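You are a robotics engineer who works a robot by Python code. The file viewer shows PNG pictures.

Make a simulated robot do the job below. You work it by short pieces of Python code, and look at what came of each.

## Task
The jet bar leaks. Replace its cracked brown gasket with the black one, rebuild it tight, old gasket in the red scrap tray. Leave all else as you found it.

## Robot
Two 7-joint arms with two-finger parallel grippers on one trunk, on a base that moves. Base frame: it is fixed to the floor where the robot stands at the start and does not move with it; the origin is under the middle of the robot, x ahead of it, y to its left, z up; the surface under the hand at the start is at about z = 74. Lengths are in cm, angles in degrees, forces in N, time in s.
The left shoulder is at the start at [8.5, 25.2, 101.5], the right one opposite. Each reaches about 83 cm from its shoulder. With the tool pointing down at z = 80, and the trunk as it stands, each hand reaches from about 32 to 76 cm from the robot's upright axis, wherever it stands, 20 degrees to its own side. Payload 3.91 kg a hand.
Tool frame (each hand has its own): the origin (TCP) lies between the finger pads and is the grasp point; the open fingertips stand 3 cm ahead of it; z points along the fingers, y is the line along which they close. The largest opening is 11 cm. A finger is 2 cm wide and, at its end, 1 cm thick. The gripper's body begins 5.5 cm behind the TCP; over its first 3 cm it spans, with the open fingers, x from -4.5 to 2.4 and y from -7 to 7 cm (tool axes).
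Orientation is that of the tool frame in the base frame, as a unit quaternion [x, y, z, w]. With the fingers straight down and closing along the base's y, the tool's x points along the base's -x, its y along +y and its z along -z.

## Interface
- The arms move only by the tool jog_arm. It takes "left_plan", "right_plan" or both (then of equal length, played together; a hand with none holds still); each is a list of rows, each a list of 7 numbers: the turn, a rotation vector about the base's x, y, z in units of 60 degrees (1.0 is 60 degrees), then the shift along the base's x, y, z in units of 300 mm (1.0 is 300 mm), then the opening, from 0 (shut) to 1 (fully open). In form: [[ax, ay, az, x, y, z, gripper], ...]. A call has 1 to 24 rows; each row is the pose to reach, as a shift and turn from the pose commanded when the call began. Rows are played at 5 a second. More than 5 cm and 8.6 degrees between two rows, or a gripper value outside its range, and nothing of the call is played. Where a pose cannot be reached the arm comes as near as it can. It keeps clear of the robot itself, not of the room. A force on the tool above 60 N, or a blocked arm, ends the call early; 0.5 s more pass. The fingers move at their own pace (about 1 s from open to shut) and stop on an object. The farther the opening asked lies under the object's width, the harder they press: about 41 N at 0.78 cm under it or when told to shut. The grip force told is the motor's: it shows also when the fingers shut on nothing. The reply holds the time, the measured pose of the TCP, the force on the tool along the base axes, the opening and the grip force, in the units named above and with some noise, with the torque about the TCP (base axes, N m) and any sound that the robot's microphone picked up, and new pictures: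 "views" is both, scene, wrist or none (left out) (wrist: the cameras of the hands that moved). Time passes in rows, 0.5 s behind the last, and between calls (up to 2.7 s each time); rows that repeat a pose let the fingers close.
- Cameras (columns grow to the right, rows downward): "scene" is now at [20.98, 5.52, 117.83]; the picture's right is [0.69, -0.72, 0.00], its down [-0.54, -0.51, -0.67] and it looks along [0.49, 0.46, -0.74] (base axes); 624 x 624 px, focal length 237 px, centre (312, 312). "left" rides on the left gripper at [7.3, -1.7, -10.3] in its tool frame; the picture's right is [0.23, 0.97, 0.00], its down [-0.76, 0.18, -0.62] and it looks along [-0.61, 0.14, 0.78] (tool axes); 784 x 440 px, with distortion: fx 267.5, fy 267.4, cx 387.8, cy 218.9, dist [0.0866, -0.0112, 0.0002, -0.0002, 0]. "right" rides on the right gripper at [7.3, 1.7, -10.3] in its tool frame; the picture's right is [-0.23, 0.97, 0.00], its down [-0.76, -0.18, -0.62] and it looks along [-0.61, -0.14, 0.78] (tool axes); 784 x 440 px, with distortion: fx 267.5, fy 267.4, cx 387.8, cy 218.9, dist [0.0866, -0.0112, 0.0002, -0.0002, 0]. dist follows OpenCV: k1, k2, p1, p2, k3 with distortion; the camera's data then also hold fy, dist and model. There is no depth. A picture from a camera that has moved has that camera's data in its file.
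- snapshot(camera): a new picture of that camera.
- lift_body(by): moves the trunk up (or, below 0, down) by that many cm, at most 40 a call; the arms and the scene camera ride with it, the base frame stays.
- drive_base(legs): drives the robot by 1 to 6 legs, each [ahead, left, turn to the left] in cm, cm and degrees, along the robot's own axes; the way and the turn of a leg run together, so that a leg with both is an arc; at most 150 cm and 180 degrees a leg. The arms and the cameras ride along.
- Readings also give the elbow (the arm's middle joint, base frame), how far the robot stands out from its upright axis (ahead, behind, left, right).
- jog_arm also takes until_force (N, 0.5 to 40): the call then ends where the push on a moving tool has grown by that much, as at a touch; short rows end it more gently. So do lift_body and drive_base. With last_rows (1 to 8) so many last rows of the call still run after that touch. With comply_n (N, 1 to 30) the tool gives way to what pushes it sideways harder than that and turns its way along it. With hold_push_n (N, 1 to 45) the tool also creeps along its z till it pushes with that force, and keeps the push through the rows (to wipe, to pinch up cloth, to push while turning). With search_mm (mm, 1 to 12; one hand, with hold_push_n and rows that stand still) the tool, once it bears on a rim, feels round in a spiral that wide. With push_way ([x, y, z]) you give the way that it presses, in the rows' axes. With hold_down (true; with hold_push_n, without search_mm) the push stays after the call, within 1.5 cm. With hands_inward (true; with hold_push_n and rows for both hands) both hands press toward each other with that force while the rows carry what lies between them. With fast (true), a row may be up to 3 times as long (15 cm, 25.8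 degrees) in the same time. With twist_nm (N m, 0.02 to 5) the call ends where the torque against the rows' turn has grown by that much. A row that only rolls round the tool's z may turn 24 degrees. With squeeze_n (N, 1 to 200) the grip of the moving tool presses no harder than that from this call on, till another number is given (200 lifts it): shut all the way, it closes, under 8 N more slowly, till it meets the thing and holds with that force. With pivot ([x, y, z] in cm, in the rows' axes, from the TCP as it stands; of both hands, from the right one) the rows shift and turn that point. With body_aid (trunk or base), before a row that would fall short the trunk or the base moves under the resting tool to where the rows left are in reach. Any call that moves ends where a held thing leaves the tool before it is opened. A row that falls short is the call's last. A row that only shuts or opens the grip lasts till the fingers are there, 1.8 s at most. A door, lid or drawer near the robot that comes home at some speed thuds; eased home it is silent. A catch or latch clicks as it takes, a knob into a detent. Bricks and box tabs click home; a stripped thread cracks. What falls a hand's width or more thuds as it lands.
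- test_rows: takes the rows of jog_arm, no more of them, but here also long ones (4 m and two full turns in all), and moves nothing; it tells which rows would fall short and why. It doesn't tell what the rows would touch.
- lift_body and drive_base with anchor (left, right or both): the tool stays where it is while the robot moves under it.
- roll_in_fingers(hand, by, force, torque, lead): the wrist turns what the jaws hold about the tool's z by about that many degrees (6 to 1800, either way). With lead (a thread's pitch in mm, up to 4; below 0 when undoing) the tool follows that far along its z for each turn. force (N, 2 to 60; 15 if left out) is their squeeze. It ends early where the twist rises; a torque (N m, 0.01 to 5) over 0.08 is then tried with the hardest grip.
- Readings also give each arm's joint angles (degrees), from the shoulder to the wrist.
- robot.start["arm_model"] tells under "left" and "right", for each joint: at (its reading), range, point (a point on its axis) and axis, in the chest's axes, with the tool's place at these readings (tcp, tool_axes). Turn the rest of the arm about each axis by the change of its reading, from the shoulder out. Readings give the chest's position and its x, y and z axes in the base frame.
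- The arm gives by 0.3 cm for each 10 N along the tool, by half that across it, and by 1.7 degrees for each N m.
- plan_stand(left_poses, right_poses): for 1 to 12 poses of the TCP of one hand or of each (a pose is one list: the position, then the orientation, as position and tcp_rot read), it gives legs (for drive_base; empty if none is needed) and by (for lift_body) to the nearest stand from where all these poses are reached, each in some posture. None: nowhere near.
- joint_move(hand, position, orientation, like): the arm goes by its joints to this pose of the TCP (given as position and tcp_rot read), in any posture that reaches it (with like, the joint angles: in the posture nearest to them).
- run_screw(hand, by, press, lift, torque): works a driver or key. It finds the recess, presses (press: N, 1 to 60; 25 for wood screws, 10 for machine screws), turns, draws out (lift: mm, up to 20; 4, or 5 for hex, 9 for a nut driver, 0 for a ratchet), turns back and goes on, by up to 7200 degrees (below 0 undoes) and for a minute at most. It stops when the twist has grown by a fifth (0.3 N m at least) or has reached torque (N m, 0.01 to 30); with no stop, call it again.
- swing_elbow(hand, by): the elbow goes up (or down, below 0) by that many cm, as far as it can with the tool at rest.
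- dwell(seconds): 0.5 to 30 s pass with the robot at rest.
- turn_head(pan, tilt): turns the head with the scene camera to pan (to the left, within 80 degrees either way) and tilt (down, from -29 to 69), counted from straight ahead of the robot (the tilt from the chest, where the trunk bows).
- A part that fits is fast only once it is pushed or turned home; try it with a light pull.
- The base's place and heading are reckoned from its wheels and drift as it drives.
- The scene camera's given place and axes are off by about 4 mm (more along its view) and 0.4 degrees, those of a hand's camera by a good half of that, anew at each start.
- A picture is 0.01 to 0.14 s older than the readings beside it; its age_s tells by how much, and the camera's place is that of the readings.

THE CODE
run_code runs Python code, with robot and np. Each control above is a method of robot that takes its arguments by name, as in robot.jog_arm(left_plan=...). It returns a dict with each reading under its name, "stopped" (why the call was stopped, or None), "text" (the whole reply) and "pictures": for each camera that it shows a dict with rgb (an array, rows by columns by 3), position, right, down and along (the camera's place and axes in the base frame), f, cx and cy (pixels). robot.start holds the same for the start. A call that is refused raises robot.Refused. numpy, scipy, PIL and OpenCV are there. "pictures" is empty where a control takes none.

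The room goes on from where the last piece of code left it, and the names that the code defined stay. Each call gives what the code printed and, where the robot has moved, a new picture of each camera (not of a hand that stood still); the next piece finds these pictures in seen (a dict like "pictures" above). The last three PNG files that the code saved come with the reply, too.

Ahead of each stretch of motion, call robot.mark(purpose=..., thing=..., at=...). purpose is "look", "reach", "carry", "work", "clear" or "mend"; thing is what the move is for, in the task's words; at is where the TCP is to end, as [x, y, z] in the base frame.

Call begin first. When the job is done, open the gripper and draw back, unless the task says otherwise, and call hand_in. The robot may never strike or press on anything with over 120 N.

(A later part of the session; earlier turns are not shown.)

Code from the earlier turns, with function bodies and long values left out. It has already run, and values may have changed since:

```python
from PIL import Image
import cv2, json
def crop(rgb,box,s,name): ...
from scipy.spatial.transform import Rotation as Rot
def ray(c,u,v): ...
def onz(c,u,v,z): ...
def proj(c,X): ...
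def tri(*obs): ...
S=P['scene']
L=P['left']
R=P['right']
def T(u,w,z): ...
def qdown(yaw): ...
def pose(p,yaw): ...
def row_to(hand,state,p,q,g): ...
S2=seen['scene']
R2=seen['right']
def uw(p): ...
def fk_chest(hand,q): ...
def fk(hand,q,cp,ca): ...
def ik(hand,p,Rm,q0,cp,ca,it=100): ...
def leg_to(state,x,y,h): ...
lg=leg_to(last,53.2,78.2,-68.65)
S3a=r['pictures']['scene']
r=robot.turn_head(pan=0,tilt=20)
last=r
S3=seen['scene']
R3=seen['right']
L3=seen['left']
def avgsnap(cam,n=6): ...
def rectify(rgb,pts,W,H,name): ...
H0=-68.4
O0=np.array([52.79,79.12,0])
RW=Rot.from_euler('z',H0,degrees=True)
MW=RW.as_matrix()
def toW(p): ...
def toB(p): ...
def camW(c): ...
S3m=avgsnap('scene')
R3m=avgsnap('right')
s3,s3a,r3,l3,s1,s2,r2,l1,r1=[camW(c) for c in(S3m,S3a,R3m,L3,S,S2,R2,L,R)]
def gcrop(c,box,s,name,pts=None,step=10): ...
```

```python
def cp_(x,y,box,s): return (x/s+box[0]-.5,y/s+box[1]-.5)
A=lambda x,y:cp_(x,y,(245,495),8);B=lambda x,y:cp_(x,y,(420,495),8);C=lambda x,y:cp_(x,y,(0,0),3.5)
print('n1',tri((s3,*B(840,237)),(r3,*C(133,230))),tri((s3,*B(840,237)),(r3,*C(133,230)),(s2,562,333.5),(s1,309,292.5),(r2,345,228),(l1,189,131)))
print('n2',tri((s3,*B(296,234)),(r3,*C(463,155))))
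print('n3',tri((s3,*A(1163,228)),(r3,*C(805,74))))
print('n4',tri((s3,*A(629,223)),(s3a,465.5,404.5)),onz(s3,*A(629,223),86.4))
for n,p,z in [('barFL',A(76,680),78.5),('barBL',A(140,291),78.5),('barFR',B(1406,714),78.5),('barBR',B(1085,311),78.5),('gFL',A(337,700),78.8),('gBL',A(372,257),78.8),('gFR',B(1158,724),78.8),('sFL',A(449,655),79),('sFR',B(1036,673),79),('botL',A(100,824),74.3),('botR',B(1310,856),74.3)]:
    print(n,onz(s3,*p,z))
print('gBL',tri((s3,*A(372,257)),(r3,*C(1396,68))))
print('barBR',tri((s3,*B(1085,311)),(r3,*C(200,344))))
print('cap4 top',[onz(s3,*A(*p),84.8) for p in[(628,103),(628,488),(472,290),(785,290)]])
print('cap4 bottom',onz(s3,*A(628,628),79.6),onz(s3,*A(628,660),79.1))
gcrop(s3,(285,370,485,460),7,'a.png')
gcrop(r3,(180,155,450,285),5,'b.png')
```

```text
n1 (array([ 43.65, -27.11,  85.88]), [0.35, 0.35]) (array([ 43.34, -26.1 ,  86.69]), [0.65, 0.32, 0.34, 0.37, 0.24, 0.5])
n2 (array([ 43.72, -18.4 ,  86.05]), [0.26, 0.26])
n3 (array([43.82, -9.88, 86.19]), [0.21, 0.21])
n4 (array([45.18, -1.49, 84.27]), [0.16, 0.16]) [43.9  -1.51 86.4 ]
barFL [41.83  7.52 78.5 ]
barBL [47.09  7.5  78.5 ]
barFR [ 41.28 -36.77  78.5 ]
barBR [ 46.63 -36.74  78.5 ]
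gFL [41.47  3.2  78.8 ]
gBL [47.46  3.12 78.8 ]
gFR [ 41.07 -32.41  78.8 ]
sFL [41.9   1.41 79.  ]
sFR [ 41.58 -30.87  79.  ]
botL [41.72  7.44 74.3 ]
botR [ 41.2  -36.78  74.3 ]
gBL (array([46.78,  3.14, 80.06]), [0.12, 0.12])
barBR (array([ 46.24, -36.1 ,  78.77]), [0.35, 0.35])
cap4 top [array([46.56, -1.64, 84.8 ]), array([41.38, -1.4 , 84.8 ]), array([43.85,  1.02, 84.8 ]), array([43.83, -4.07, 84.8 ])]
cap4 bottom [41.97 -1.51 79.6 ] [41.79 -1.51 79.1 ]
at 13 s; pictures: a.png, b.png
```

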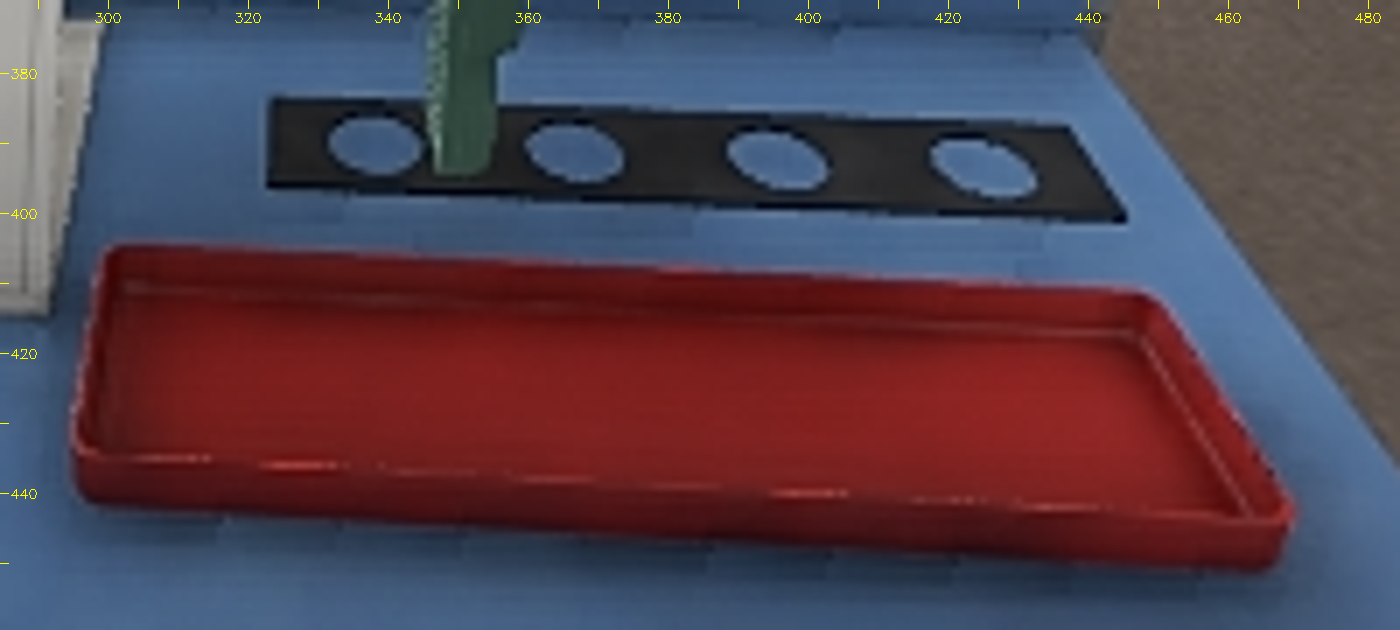

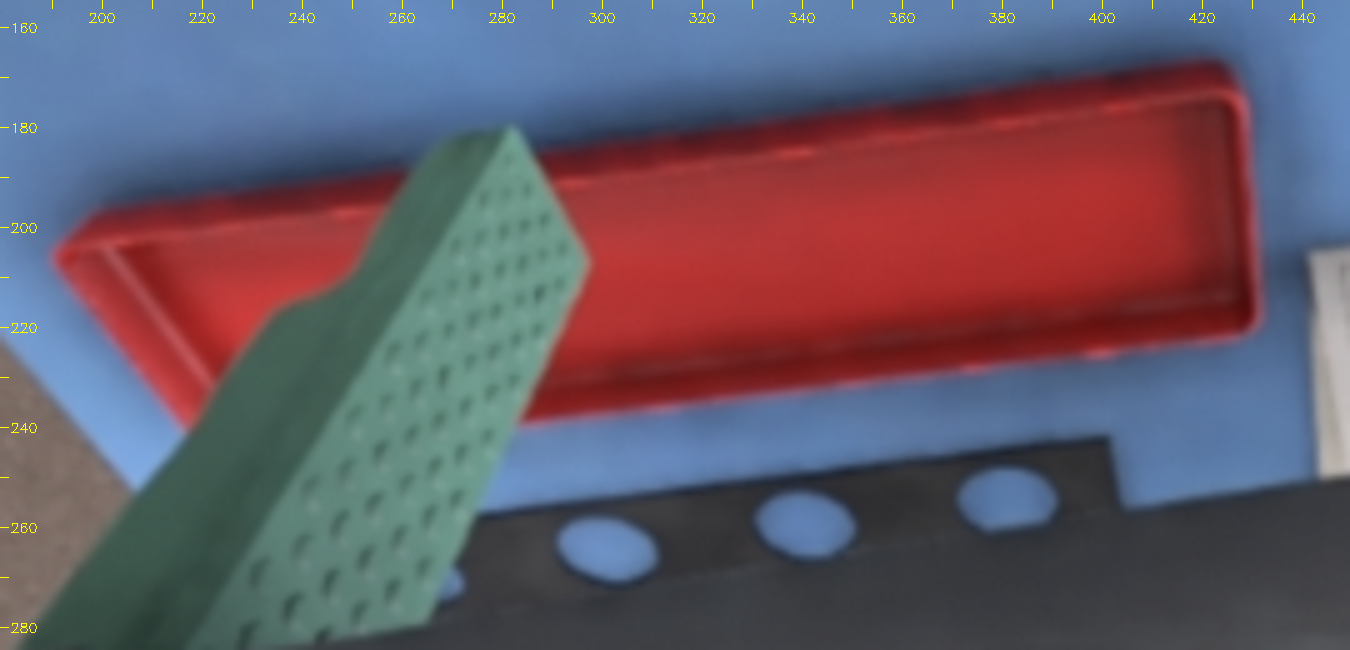

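```python
D=lambda x,y:cp_(x,y,(285,370),7);E=lambda x,y:cp_(x,y,(180,155),5)
print('tray bottom front',onz(s3,*D(95,503),74.3),onz(s3,*D(1255,572),74.3),onz(r3,*E(1220,60),74.3),onz(r3,*E(105,212),74.3))
print('tray rim',[onz(s3,*D(*p),76.7) for p in[(72,452),(1300,520),(1152,291),(105,245)]],[onz(r3,*E(*p),76.7) for p in[(1247,88),(1260,333),(50,255)]])
print('gasket',[onz(s3,*D(*p),74.5) for p in[(267,185),(1128,219),(1069,126),(271,97),(376,146),(575,153),(779,160),(983,168)]])
print('gasket r',[onz(r3,*E(*p),74.5) for p in[(1110,437),(1008,499),(806,525),(607,549)]])
print('tri',tri((s3,*D(376,146)),(r3,*E(1008,499))),tri((s3,*D(575,153)),(r3,*E(806,525))),tri((s3,*D(779,160)),(r3,*E(607,549))))
print('pipe',onz(r3,*C(920,318),77))
from scipy.spatial.transform import Slerp
RD=Rot.from_quat([0,1,0,0])
def ori(yaw=0): return Rot.from_euler('z',yaw,degrees=True)*RD
def poseW(hand,state=None):
    state=state or last
    return toW(state[hand+'_position']),RW.inv()*Rot.from_quat(state[hand+'_tcp_rot'])
def yaw_of(Rr):
    m=(Rr*RD.inv()).as_matrix();return np.degrees(np.arctan2(m[1,0],m[0,0]))
grip={'left':1.0,'right':1.0}
def path_rows(hand,wps,step=4.0,astep=8.0,start=None,ease=True):
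    """wps: list of (pos,Rot|None,opening_cm|None[,step]); returns rows"""
    p0,R0=start or poseW(hand);rows=[];pp,Rp,gp=p0,R0,grip[hand]
    for w in wps:
        p=np.array(w[0],float);Rr=w[1] if w[1] is not None else Rp;g=gp if w[2] is None else w[2]/11
        stp=w[3] if len(w)>3 else step
        n=int(max(1,np.ceil(np.linalg.norm(p-pp)/stp-1e-6),np.ceil(np.degrees((Rr*Rp.inv()).magnitude())/astep-1e-6)))
        sl=Slerp([0,1],Rot.concatenate([Rp,Rr]))
        for i in range(1,n+1):
            t=i/n;q=pp+(p-pp)*t
            rv=MW@((sl(t)*R0.inv()).as_rotvec(degrees=True))
            rows.append([float(x) for x in list(rv/60)+list(MW@(q-p0)/30)+[min(1,max(0,gp+(g-gp)*t))]])
        pp,Rp,gp=p,Rr,g
    return rows
def show(r,hands=('left','right')):
    if r.get('stopped'):print('STOPPED',r['stopped'])
    for h in hands:
        if h+'_position' not in r: continue
        p,Rr=poseW(h,r);z=Rr.as_matrix()[:,2]
        print(h,'p',p,'yaw %.1f'%yaw_of(Rr),'z',np.round(z*100,1),'F',np.array(r[h+'_contact_force'])@MW,'T',np.array(r[h+'_torque'])@MW,'gap',r[h+'_finger_gap'],'gf',r[h+'_grip_force'],'q',r[h+'_joint angles'])
    known=('clock','left_','right_','trunk travel','robot x','stands out','chest','head pan')
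    for l in r['text'].split('\n'):
        k=l.split(':')[0]
        if not l.startswith(known) or (k.startswith(('left_','right_')) and k.split('_',1)[1] not in('position','tcp_rot','contact_force','torque','finger_gap','grip_force','joint angles','elbow')): print('  >',l)
def jog(hand,rows,quiet=False,**kw):
    global last
    r=robot.jog_arm(**{hand+'_plan':rows},**kw);last=r;grip[hand]=rows[-1][6]
    if not quiet: show(r,(hand,))
    return r
def go(hand,wps,step=4.0,astep=8.0,**kw): return jog(hand,path_rows(hand,wps,step,astep),**kw)
def test(hand,wps,**kw):
    rows=path_rows(hand,wps,**kw);print(len(rows),robot.test_rows(**{hand+'_plan':rows})['text'])
def mark(purpose,thing,p): robot.mark(purpose=purpose,thing=thing,at=[round(float(x),1) for x in toB(p)])
show(last)
test('right',[((43.8,-1.4,93),ori(-45),7),((43.8,-1.4,84),None,None),((43.8,-1.4,84),ori(45),None)])
def toolpts(hand,pts,state=None):
    p,Rr=poseW(hand,state);return p+Rr.apply(np.array(pts,float))
gcrop(r3,(230,110,560,260),4,'a.png',toolpts('right',[(x,y,z) for x in(-1,1) for y in(-5.5,5.5) for z in(3,2,1,0)]))
```

```text
tray bottom front [66.65  3.12 74.3 ] [ 63.92 -34.36  74.3 ] [65.85  3.56 74.3 ] [ 63.14 -33.86  74.3 ]
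tray rim [array([66.51,  3.82, 76.7 ]), array([ 63.78, -35.17,  76.7 ]), array([ 73.61, -35.87,  76.7 ]), array([76.15,  3.17, 76.7 ])] [array([65.67,  4.16, 76.7 ]), array([75.3 ,  3.31, 76.7 ]), array([ 63.1 , -34.28,  76.7 ])]
gasket [array([82.21, -3.38, 74.5 ]), array([ 80.01, -38.82,  74.5 ]), array([ 85.98, -39.37,  74.5 ]), array([88.17, -3.84, 74.5 ]), array([84.72, -8.28, 74.5 ]), array([ 84.22, -16.91,  74.5 ]), array([ 83.73, -25.65,  74.5 ]), array([ 83.18, -34.26,  74.5 ])]
gasket r [array([81.07, -3.09, 74.5 ]), array([83.53, -7.86, 74.5 ]), array([ 83.07, -16.41,  74.5 ]), array([ 82.48, -24.94,  74.5 ])]
tri (array([81.63, -7.59, 76.68]), [0.35, 0.35]) (array([ 82.13, -16.11,  75.83]), [0.37, 0.37]) (array([ 82.09, -24.78,  75.38]), [0.42, 0.42])
pipe [ 49.93 -14.15  77.  ]
left p [ 37.3   47.79 102.68] yaw -0.2 z [  -0.2   -0.1 -100. ] F [ 0.71 -0.39  0.6 ] T [-0.01  0.    0.01] gap 11.01 gf 0.0 q [49.8, 113.7, 3.5, 110.0, 118.5, -99.1, 20.0]
right p [ 52.13   0.92 102.7 ] yaw -0.2 z [   0.    0. -100.] F [ 0.91  0.93 -0.7 ] T [-0.    0.02 -0.03] gap 11.01 gf 0.0 q [136.6, 4.6, -69.8, 74.1, -84.0, 113.3, -107.2]
21 every row is in reach
at 13 s; pictures: scene, a.png
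```

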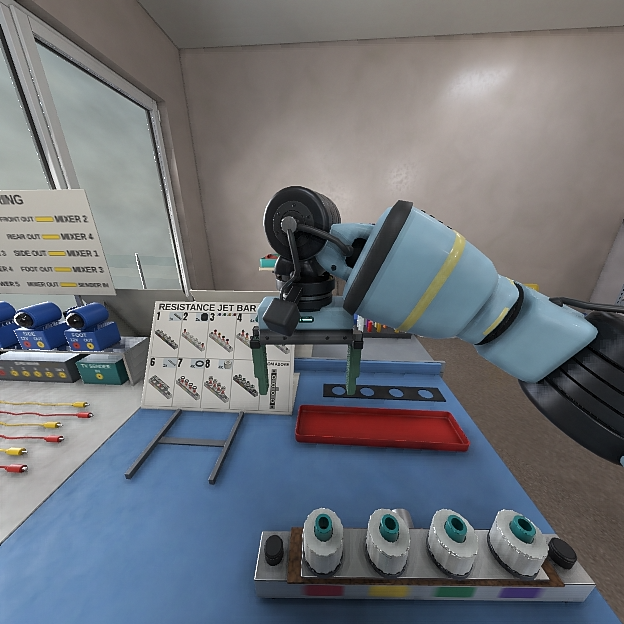

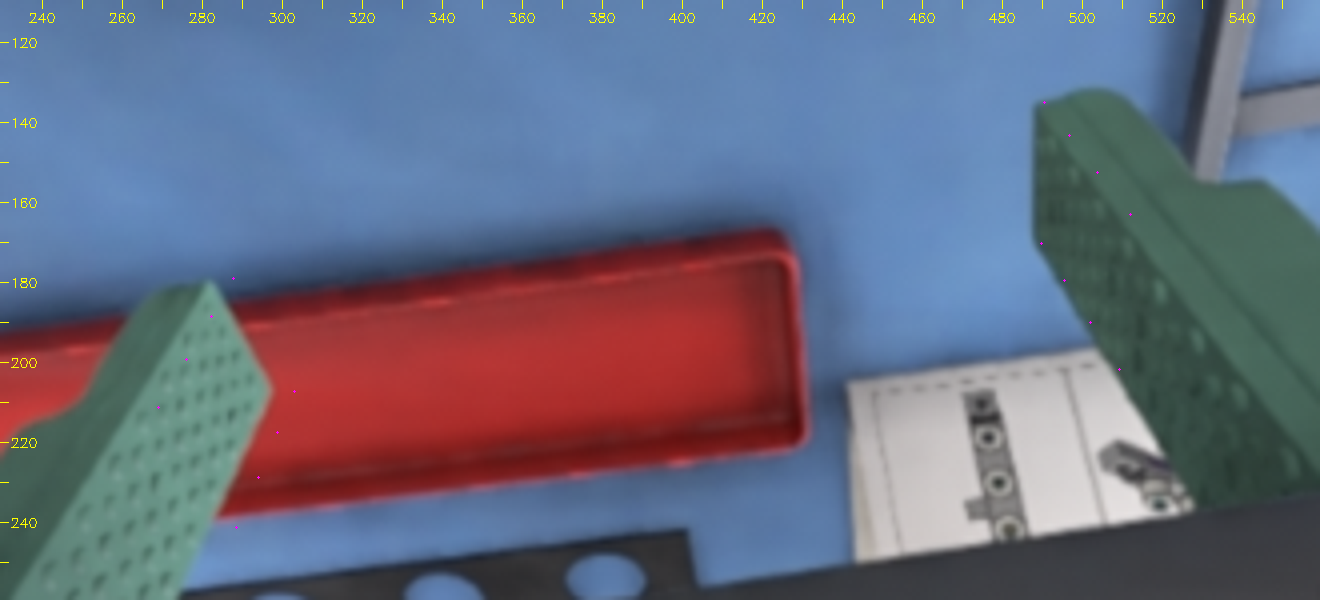

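```python
mark("reach","cap nut of the jet bar",(43.8,-1.5,84))
r=go('right',[((43.8,-1.5,92),ori(-45),7)],step=2.5,astep=6)
r4=camW(avgsnap('right',4));st4=last
s4=camW(avgsnap('scene',4))
gcrop(r4,(100,0,600,260),3,'a.png',toolpts('right',[(x,y,3) for x in(-1,1) for y in(-3.5,3.5)]),step=10)
gcrop(s4,(240,400,440,610),5,'b.png',toolpts('right',[(x,y,3) for x in(-1,1) for y in(-3.5,3.5)]))
```

```text
right p [43.86 -1.75 92.02] yaw -45.0 z [   0.4    0.1 -100. ] F [ 1.19  0.28 -0.6 ] T [-0.   -0.03 -0.03] gap 6.98 gf 0.0 q [136.0, 17.3, -86.4, 105.9, -78.0, 93.6, -45.8]
  > right joints allow a turn about the tool's z of: [230.0, -120.0]
at 15 s; pictures: scene, right, a.png, b.png
```

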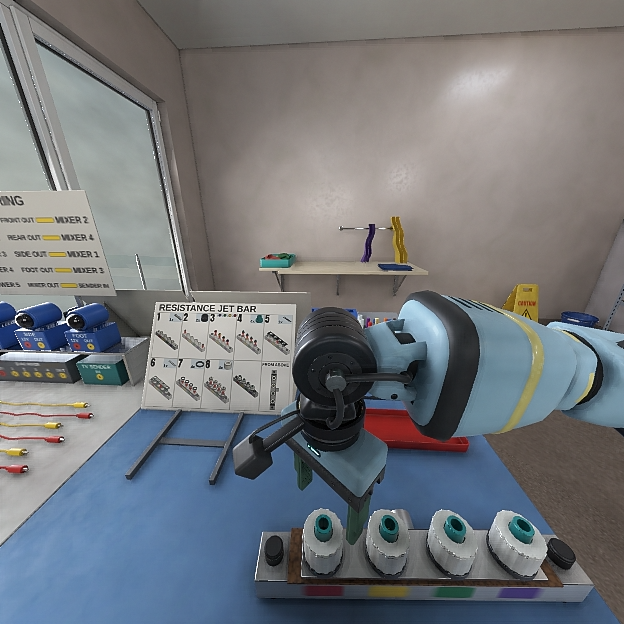

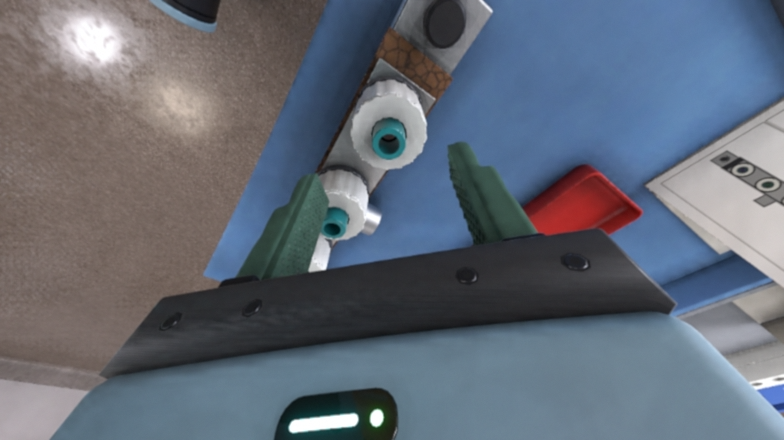

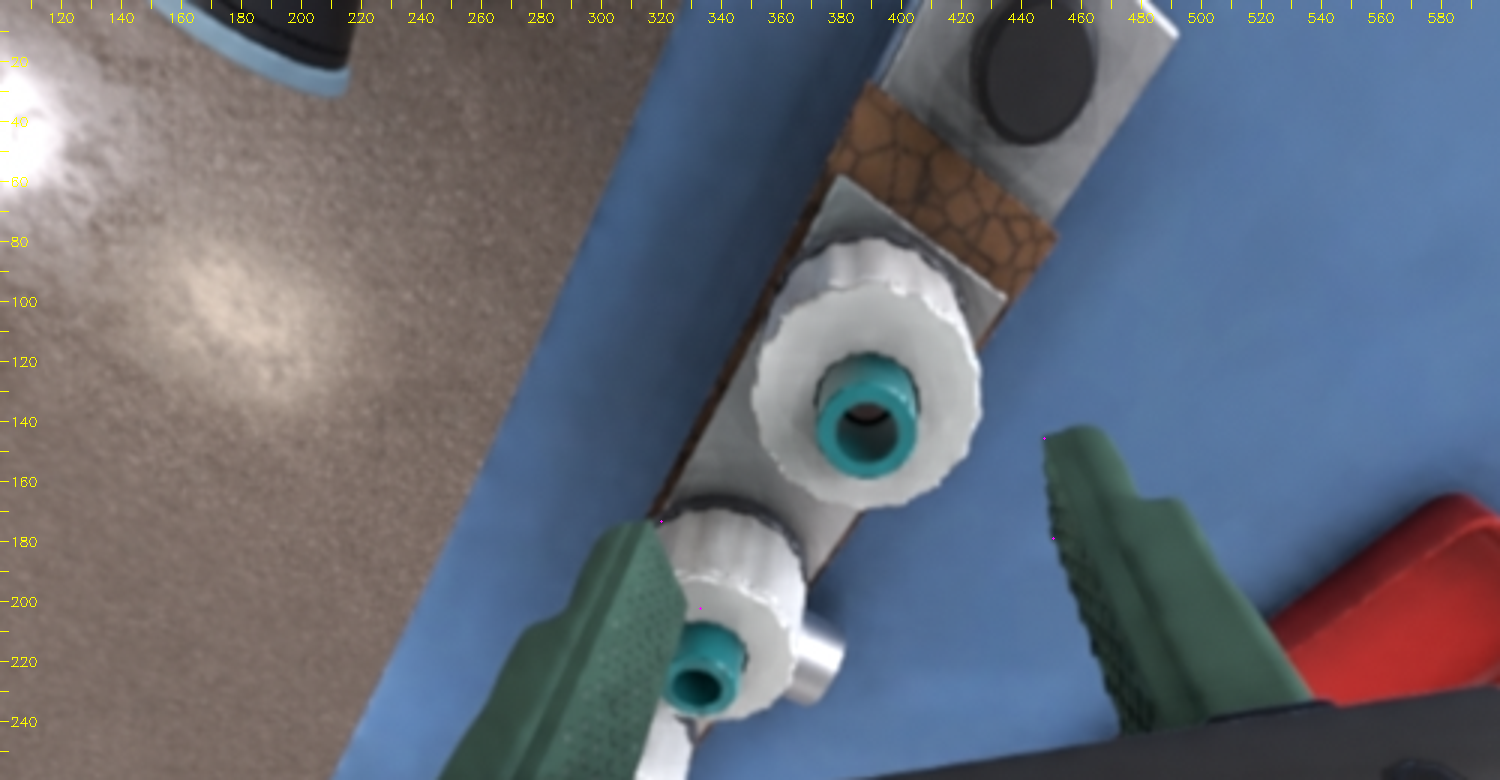

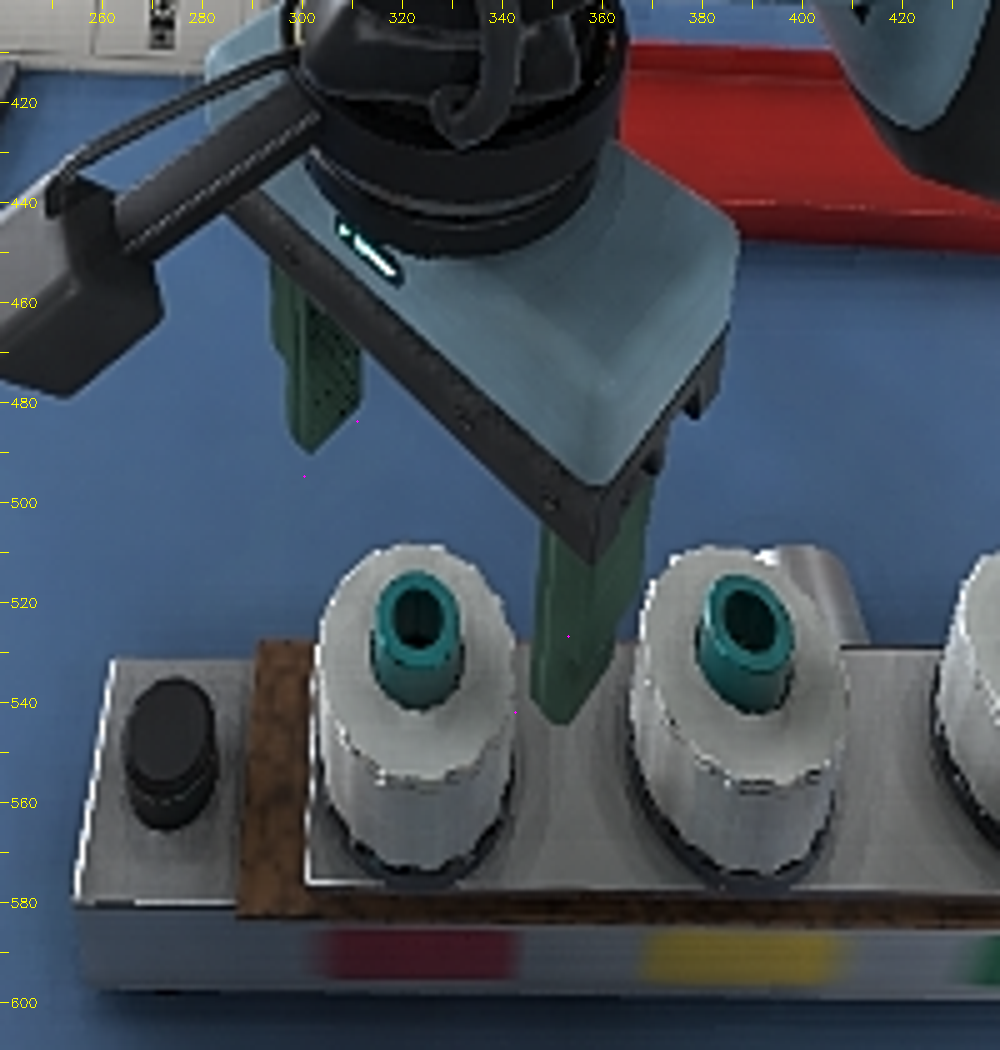

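```python
from scipy.optimize import least_squares
def corr(c,x):
    M=np.array([c['right'],c['down'],c['along']]).T
    d=dict(c);d['position']=c['position']+M@x[:3]
    M2=M@Rot.from_rotvec(x[3:6],degrees=True).as_matrix()
    d['right'],d['down'],d['along']=M2.T;return d
F=lambda x,y:cp_(x,y,(100,0),3);G=lambda x,y:cp_(x,y,(230,110),4);Hh=lambda x,y:cp_(x,y,(240,400),5)
st3=dict(right_position=[72.84,30.99,102.7],right_tcp_rot=[0.563,0.826,0,0],right_finger_gap=11.01)
OBS=[] # (camname,cam,pointname,uv,sigma)
def add(cn,c,d,s=0.7):
    for k,uv in d.items(): OBS.append((cn,c,k,np.array(uv),s))
add('right',r4,{'n4':F(867,430),'n3':F(696,689),'sFL':F(841,174),'sBL':F(1007,297),'gFL':F(869,82),'gBL':F(1056,237),'bBL':F(1179,33)})
add('right',r3,{'n1':C(133,230),'n2':C(463,155),'n3':C(805,74),'gBL':C(1396,68),'sBL':C(1331,70),'bBR':C(200,344),'h4':E(1008,499),'h3':E(806,525),'h2':E(607,549)})
add('scene',s3,{'n1':B(840,237),'n2':B(296,234),'n3':A(1163,228),'n4':A(629,223),'sFL':A(449,655),'gFL':A(337,700),'gBL':A(372,257),'bBL':A(140,291),'bBR':B(1085,311),'bFL':A(76,680),'bFR':B(1406,714),'gFR':B(1158,724),'sFR':B(1036,673),'h4':D(376,146),'h3':D(575,153),'h2':D(779,160),'h1':D(983,168)},0.6)
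FOBS=[('right',r4,'right',st4,(1,-1),F(648,520)),('right',r4,'right',st4,(-1,-1),F(686,608)),('right',r4,'right',st4,(1,1),F(1044,436)),('right',r4,'right',st4,(-1,1),F(1055,540)),
('right',r3,'right',st3,(1,-1),G(208,280)),('right',r3,'right',st3,(-1,-1),G(272,392)),('right',r3,'right',st3,(1,1),G(1034,105)),('right',r3,'right',st3,(-1,1),G(1034,243)),
('scene',s4,'right',st4,(1,1),Hh(311,452)),('scene',s4,'right',st4,(-1,1),Hh(361,402)),('scene',s4,'right',st4,(1,-1),Hh(532,700)),('scene',s3,'right',st3,(1,-1),D(436,176))]
PN=dict(bx=43.5,by=-14.1,ba=-0.7,pitch=8.5,zn=86.3,zs=79.3,zg=79,zb=78.7,sw=2.5,sl=16,gw=2.9,gl=17.7,bw=2.6,bl=22,hx=83,hy=-21,ha=-3.5,zt=74.5,fdy=0.1,fdz=0,fw=1)
def model(P):
    a=np.radians(P['ba']);ex=np.array([np.cos(a),np.sin(a),0]);ey=np.array([-np.sin(a),np.cos(a),0]);c=np.array([P['bx'],P['by'],0]);Z=np.array([0,0,1.])
    M={}
    for i in range(4): M['n%d'%(i+1)]=c+ey*(i-1.5)*P['pitch']+Z*P['zn']
    for k in 'sgb':
        for f,sx in(('F',-1),('B',1)):
            for l,sy in(('L',1),('R',-1)): M[k+f+l]=c+ex*sx*P[k+'w']+ey*sy*P[k+'l']+Z*P['z'+k]
    a=np.radians(P['ha']);ey=np.array([-np.sin(a),np.cos(a),0])
    for i in range(4): M['h%d'%(i+1)]=np.array([P['hx'],P['hy'],P['zt']])+ey*(i-1.5)*P['pitch']
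    return M
CAL={k:np.zeros(6) for k in('scene','right','left')}
def bundle(verbose=True):
    global PN,MM
    keys=list(PN);x0=np.r_[[PN[k] for k in keys],CAL['scene'],CAL['right'],CAL['left']];n=len(keys)
    def res(x,lab=False):
        P=dict(zip(keys,x[:n]));cal=dict(scene=x[n:n+6],right=x[n+6:n+12],left=x[n+12:]);M=model(P);o=[];lb=[]
        for cn,c,k,uv,s in OBS: o+=list((proj(corr(c,cal[cn]),M[k])[0]-uv)/s);lb+=[(cn,k)]*2
        for cn,c,h,stt,(sx,sy),uv in FOBS:
            X=toolpts(h,[(sx*P['fw'],sy*(stt[h+'_finger_gap']/2+P['fdy']),3+P['fdz'])],stt)
            o+=list((proj(corr(c,cal[cn]),X)[0]-uv)/1.0);lb+=[(cn,'f',sx,sy)]*2
        o+=list(cal['scene']/[.4,.4,.6,.4,.4,.4])+list(cal['right']/[.2,.2,.3,.22,.22,.22])+list(cal['left']/[.2,.2,.3,.22,.22,.22])+[P['fdy']/.1,P['fdz']/.1,(P['fw']-1)/.05,(P['zt']-74.4)/.7,(P['zs']-P['zg']-.25)/.1,(P['zg']-P['zb']-.25)/.1]
        return (np.array(o),lb) if lab else np.array(o)
    s=least_squares(res,x0,loss='soft_l1');x=s.x;sd=np.sqrt(np.diag(np.linalg.inv(s.jac.T@s.jac)))
    PN=dict(zip(keys,x[:n]));CAL.update(scene=x[n:n+6],right=x[n+6:n+12],left=x[n+12:]);MM=model(PN)
    if verbose:
        print(' '.join('%s=%.2f(%.2f)'%(k,PN[k],e) for k,e in zip(keys,sd)));print(CAL)
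        o,lb=res(x,True);print('rms',np.sqrt(np.mean(o[:len(lb)]**2)),[(l,round(v,1)) for l,v in zip(lb,o) if abs(v)>1.8])
        print([MM['n%d'%i] for i in(1,2,3,4)])
bundle()
gcrop(s4,(135,295,305,420),8,'a.png',step=1000)
```

```text
bx=43.80(0.07) by=-14.06(0.12) ba=-0.59(0.19) pitch=8.57(0.06) zn=85.58(0.16) zs=79.37(0.20) zg=78.96(0.19) zb=78.56(0.20) sw=2.55(0.03) sl=15.69(0.09) gw=2.91(0.03) gl=17.44(0.10) bw=2.62(0.03) bl=21.77(0.13) hx=82.92(0.40) hy=-20.57(0.24) ha=-3.29(0.64) zt=74.39(0.36) fdy=0.09(0.04) fdz=-0.03(0.10) fw=1.00(0.02)
{'scene': array([-0.13,  0.47,  0.28, -0.28, -0.16,  0.11]), 'right': array([ 0.22,  0.01,  0.1 ,  0.03, -0.11, -0.19]), 'left': array([0., 0., 0., 0., 0., 0.])}
rms 0.5721199518297567 []
[array([ 43.67, -26.91,  85.58]), array([ 43.76, -18.35,  85.58]), array([43.84, -9.78, 85.58]), array([43.93, -1.22, 85.58])]
at 15 s; pictures: a.png
```

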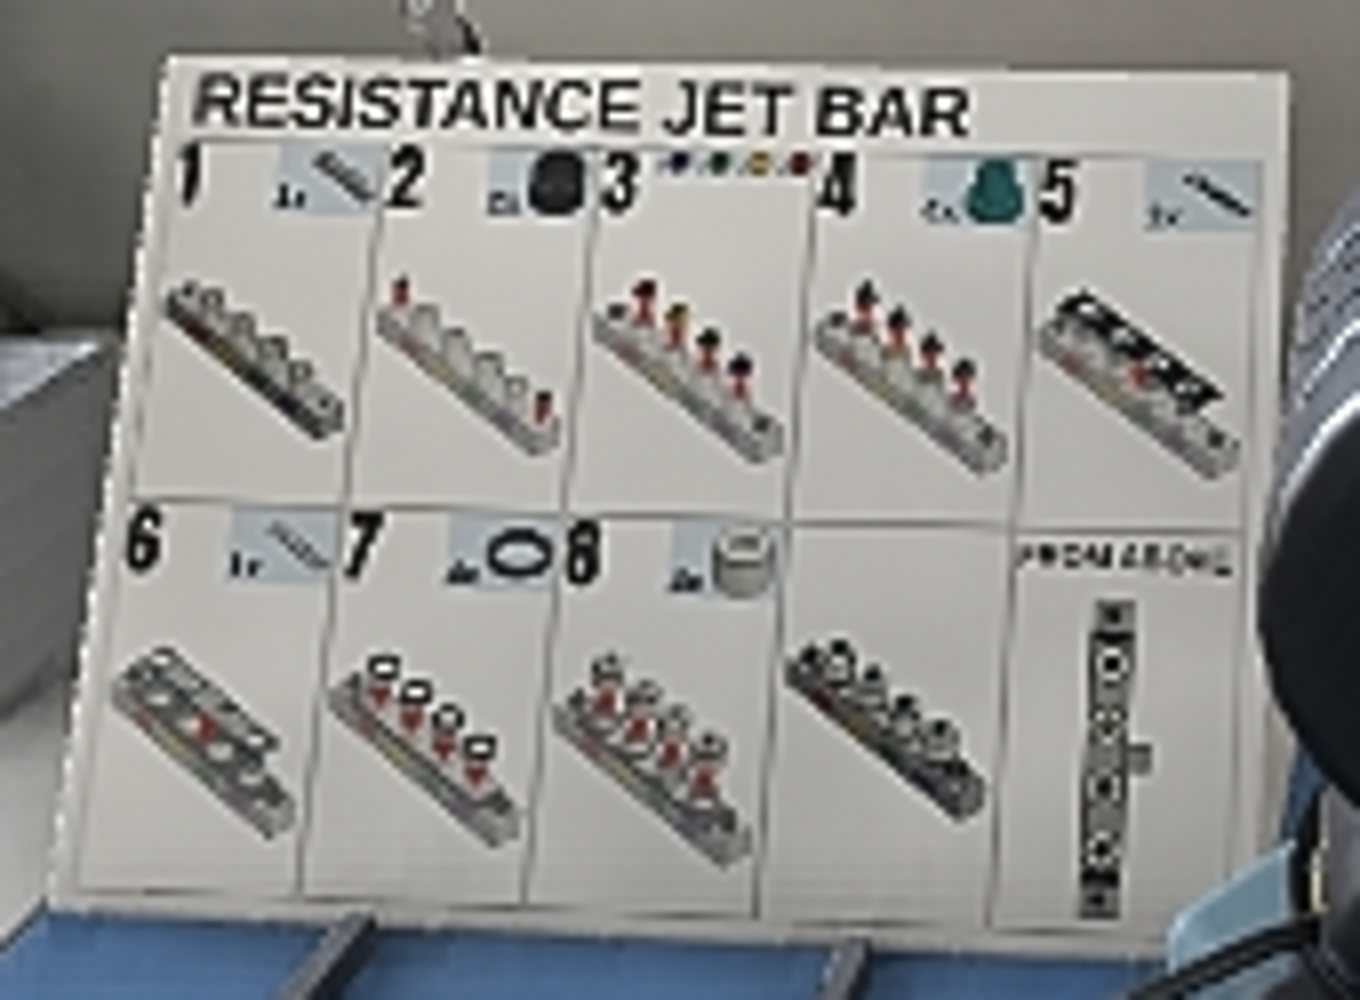

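```python
def circ(c,r,z,n=48):
    t=np.linspace(0,2*np.pi,n,endpoint=False);return np.c_[c[0]+r*np.cos(t),c[1]+r*np.sin(t),np.full(n,z)]
def cc(name,c): return corr(c,CAL[name])
pts=np.vstack([np.vstack([circ(MM['n%d'%i],2.5,84.0),circ(MM['n%d'%i],2.5,79.9),circ(MM['n%d'%i],0.95,85.58,24)]) for i in(1,2,3,4)])
gcrop(cc('right',r4),(300,50,470,260),5,'a.png',pts)
gcrop(cc('scene',s3),(245,495,435,610),8,'b.png',pts)
gcrop(cc('right',r3),(0,0,450,110),3.5,'c.png',pts)
```

```text
at 15 s; pictures: a.png, b.png, c.png
```

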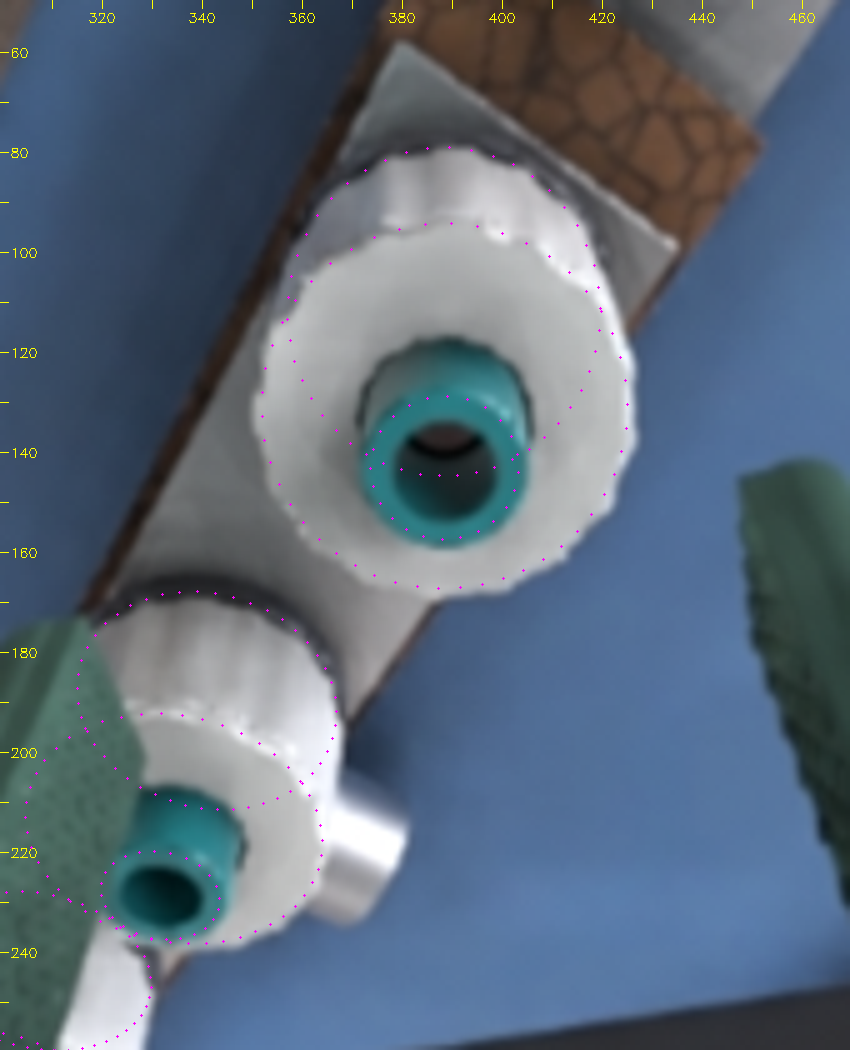

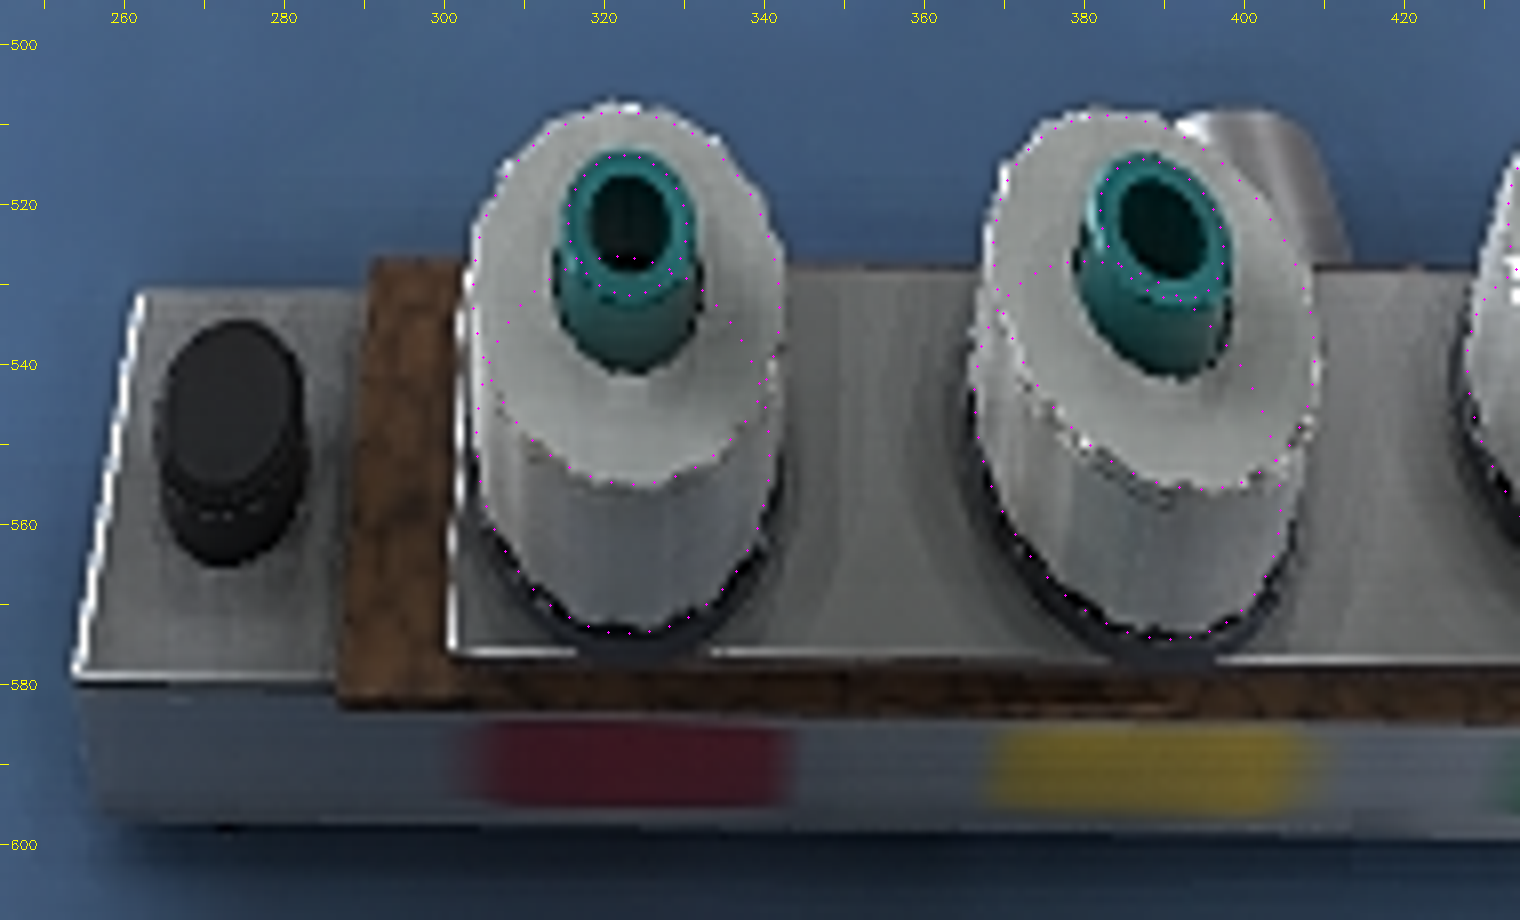

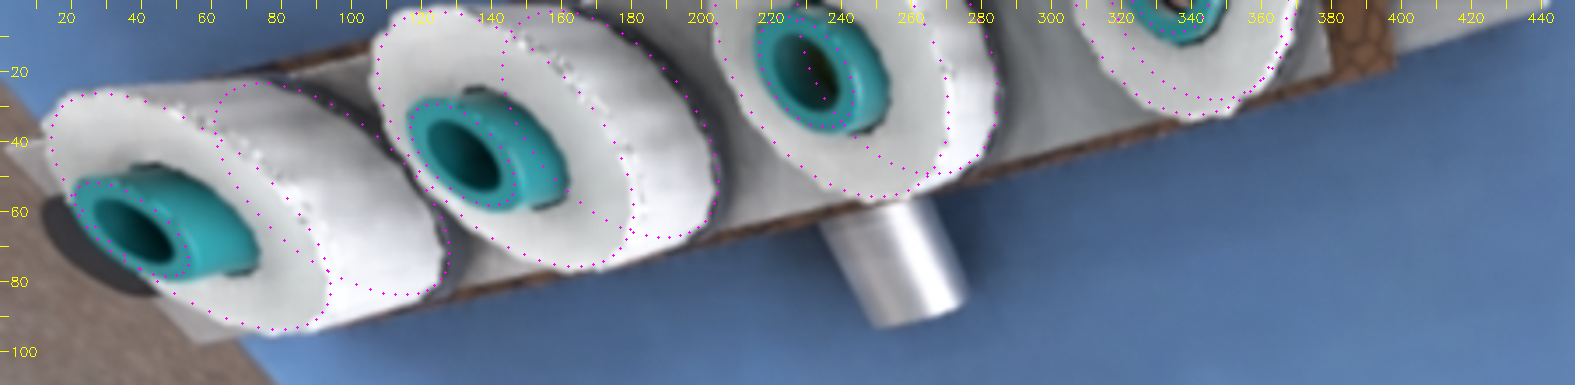

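```python
r=robot.snapshot(camera='right');print(r['text']);print(r.keys())
print(r4['position'],toW(seen['right']['position']),toW(last['pictures']['right']['position']) if last['pictures'] else None)
```

```text
taken
dict_keys(['stopped', 'text', 'taken', 'pictures'])
[ 39.97   4.64 102.21] [ 39.97   4.64 102.21] None
at 15 s; pictures: none, as the robot has not moved
```

```python
N={i:MM['n%d'%i][:2].copy() for i in(1,2,3,4)}
r=go('right',[((*N[4],88),ori(-45),7,2.0),((*N[4],83.7),None,6.2,1.5)],views='wrist')
r5=camW(avgsnap('right',3));st5=last
gcrop(cc('right',r5),(280,60,520,280),4,'a.png',np.vstack([circ(N[4],2.55,84.0),circ(N[4],0.95,85.58,24)]))
```

```text
right p [44.   -1.02 83.71] yaw -44.9 z [  -0.4   -0.1 -100. ] F [ 0.41 -0.05 -0.1 ] T [ 0.01 -0.   -0.02] gap 6.2 gf 0.0 q [129.4, 16.2, -93.0, 106.7, -86.0, 87.2, -45.1]
  > right joints allow a turn about the tool's z of: [220.0, -120.0]
at 17 s; pictures: scene, right, a.png
```

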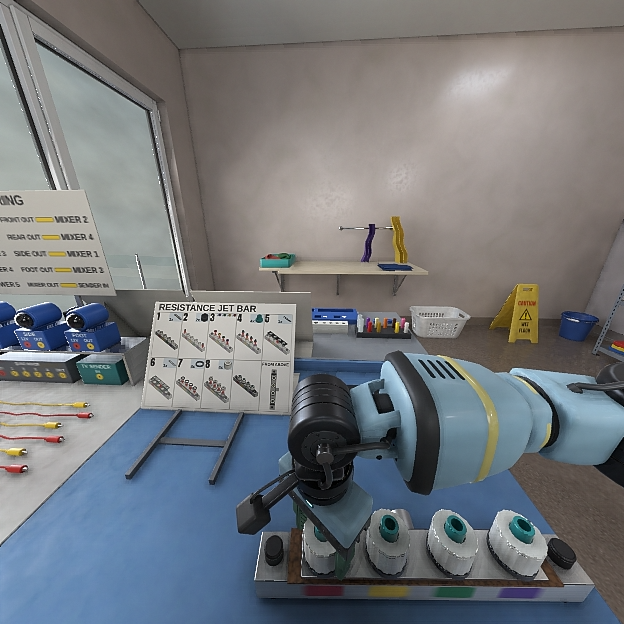

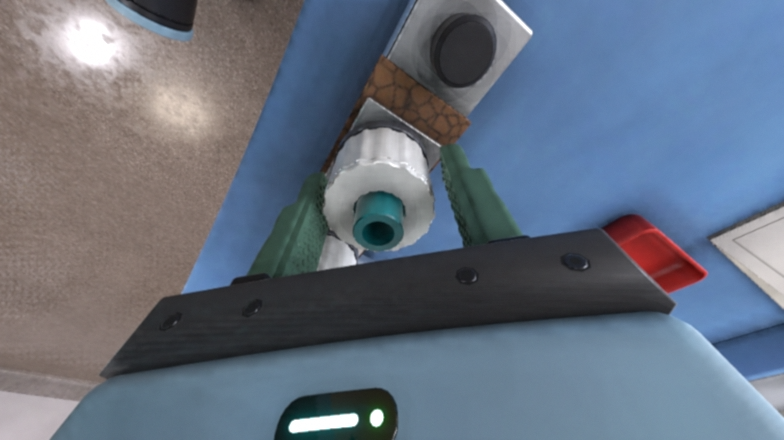

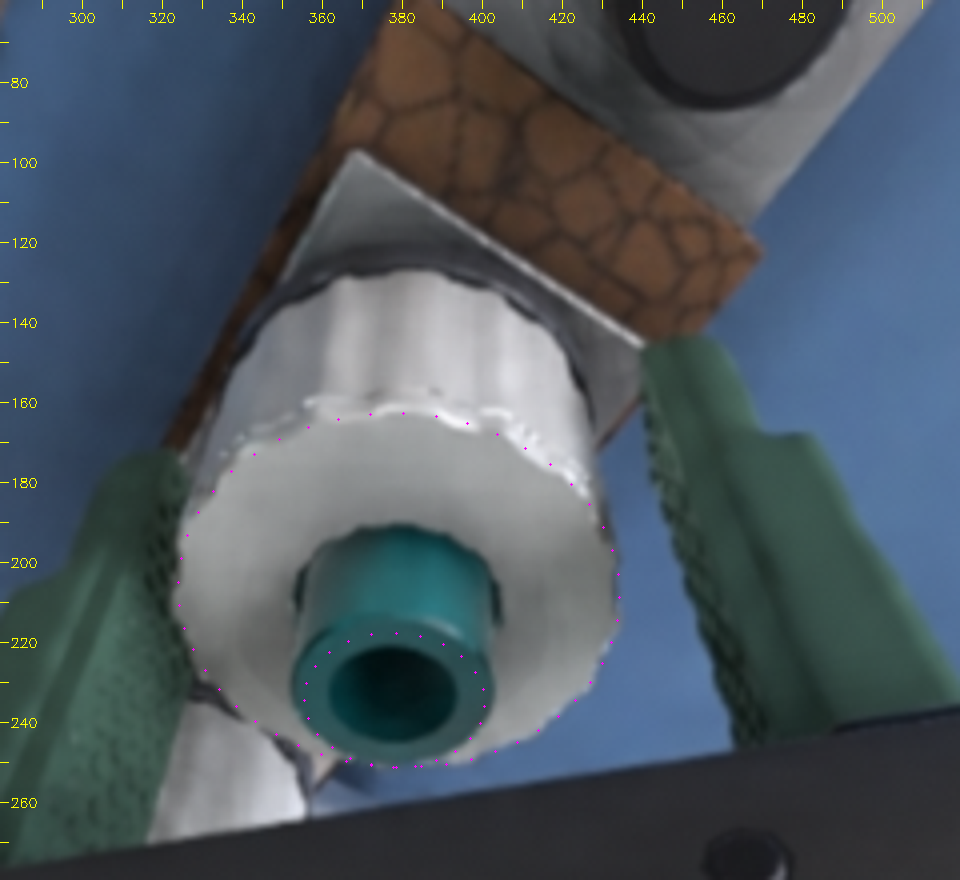

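```python
CMD={'right':poseW('right'),'left':poseW('left')}
CMD['right']=(np.array([43.95,-1.0,83.7]),CMD['right'][1])
def jog(hand,rows,quiet=False,**kw):
    global last
    r=robot.jog_arm(**{hand+'_plan':rows},**kw);last=r;grip[hand]=rows[-1][6]
    if r.get('stopped') or any(k in kw for k in('hold_push_n','comply_n','body_aid')) or 'short' in r['text']: CMD[hand]=poseW(hand)
    else:
        p,Rr=CMD[hand];w=np.array(rows[-1]);CMD[hand]=(p+w[3:6]@MW*30,Rot.from_rotvec(w[:3]@MW*60,degrees=True)*Rr)
    if not quiet: show(r,(hand,));print('   err',poseW(hand)[0]-CMD[hand][0],'t',r['clock'])
    return r
def go(hand,wps,step=4.0,astep=8.0,**kw): return jog(hand,path_rows(hand,wps,step,astep,start=CMD[hand]),**kw)
def test(hand,wps,**kw):
    rows=path_rows(hand,wps,start=CMD[hand],**kw);print(len(rows),robot.test_rows(**{hand+'_plan':rows})['text'])
mark("work","cap nut of the jet bar",(*N[4],83.7))
P4=(*N[4],83.7)
r=go('right',[(P4,ori(-45),5.6),(P4,None,0)])
r=go('right',[(P4,ori(-39),0)],astep=1.5)
s6=camW(avgsnap('scene',2))
gcrop(cc('scene',s6),(240,490,610,615),4,'a.png',[MM[k] for k in MM])
```

```text
right p [43.87 -1.3  83.74] yaw -45.0 z [   0.4   -0.1 -100. ] F [ 0.69 -0.16  1.4 ] T [0.09 0.45 0.08] gap 5.0 gf 40.9 q [129.5, 16.5, -93.1, 107.4, -86.4, 87.2, -44.5]
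  > right joints allow a turn about the tool's z of: [220.0, -120.0]
   err [-0.06 -0.09  0.04] t 17.5
right p [43.87 -1.31 83.75] yaw -39.4 z [   0.2   -0.1 -100. ] F [-0.66  1.87 -0.3 ] T [ 0.15 -0.5  -0.06] gap 5.0 gf 40.8 q [129.3, 16.6, -92.9, 107.5, -86.6, 87.4, -50.1]
  > right joints allow a turn about the tool's z of: [220.0, -120.0]
   err [-0.06 -0.1   0.05] t 18.6
at 19 s; pictures: scene, right, a.png
```

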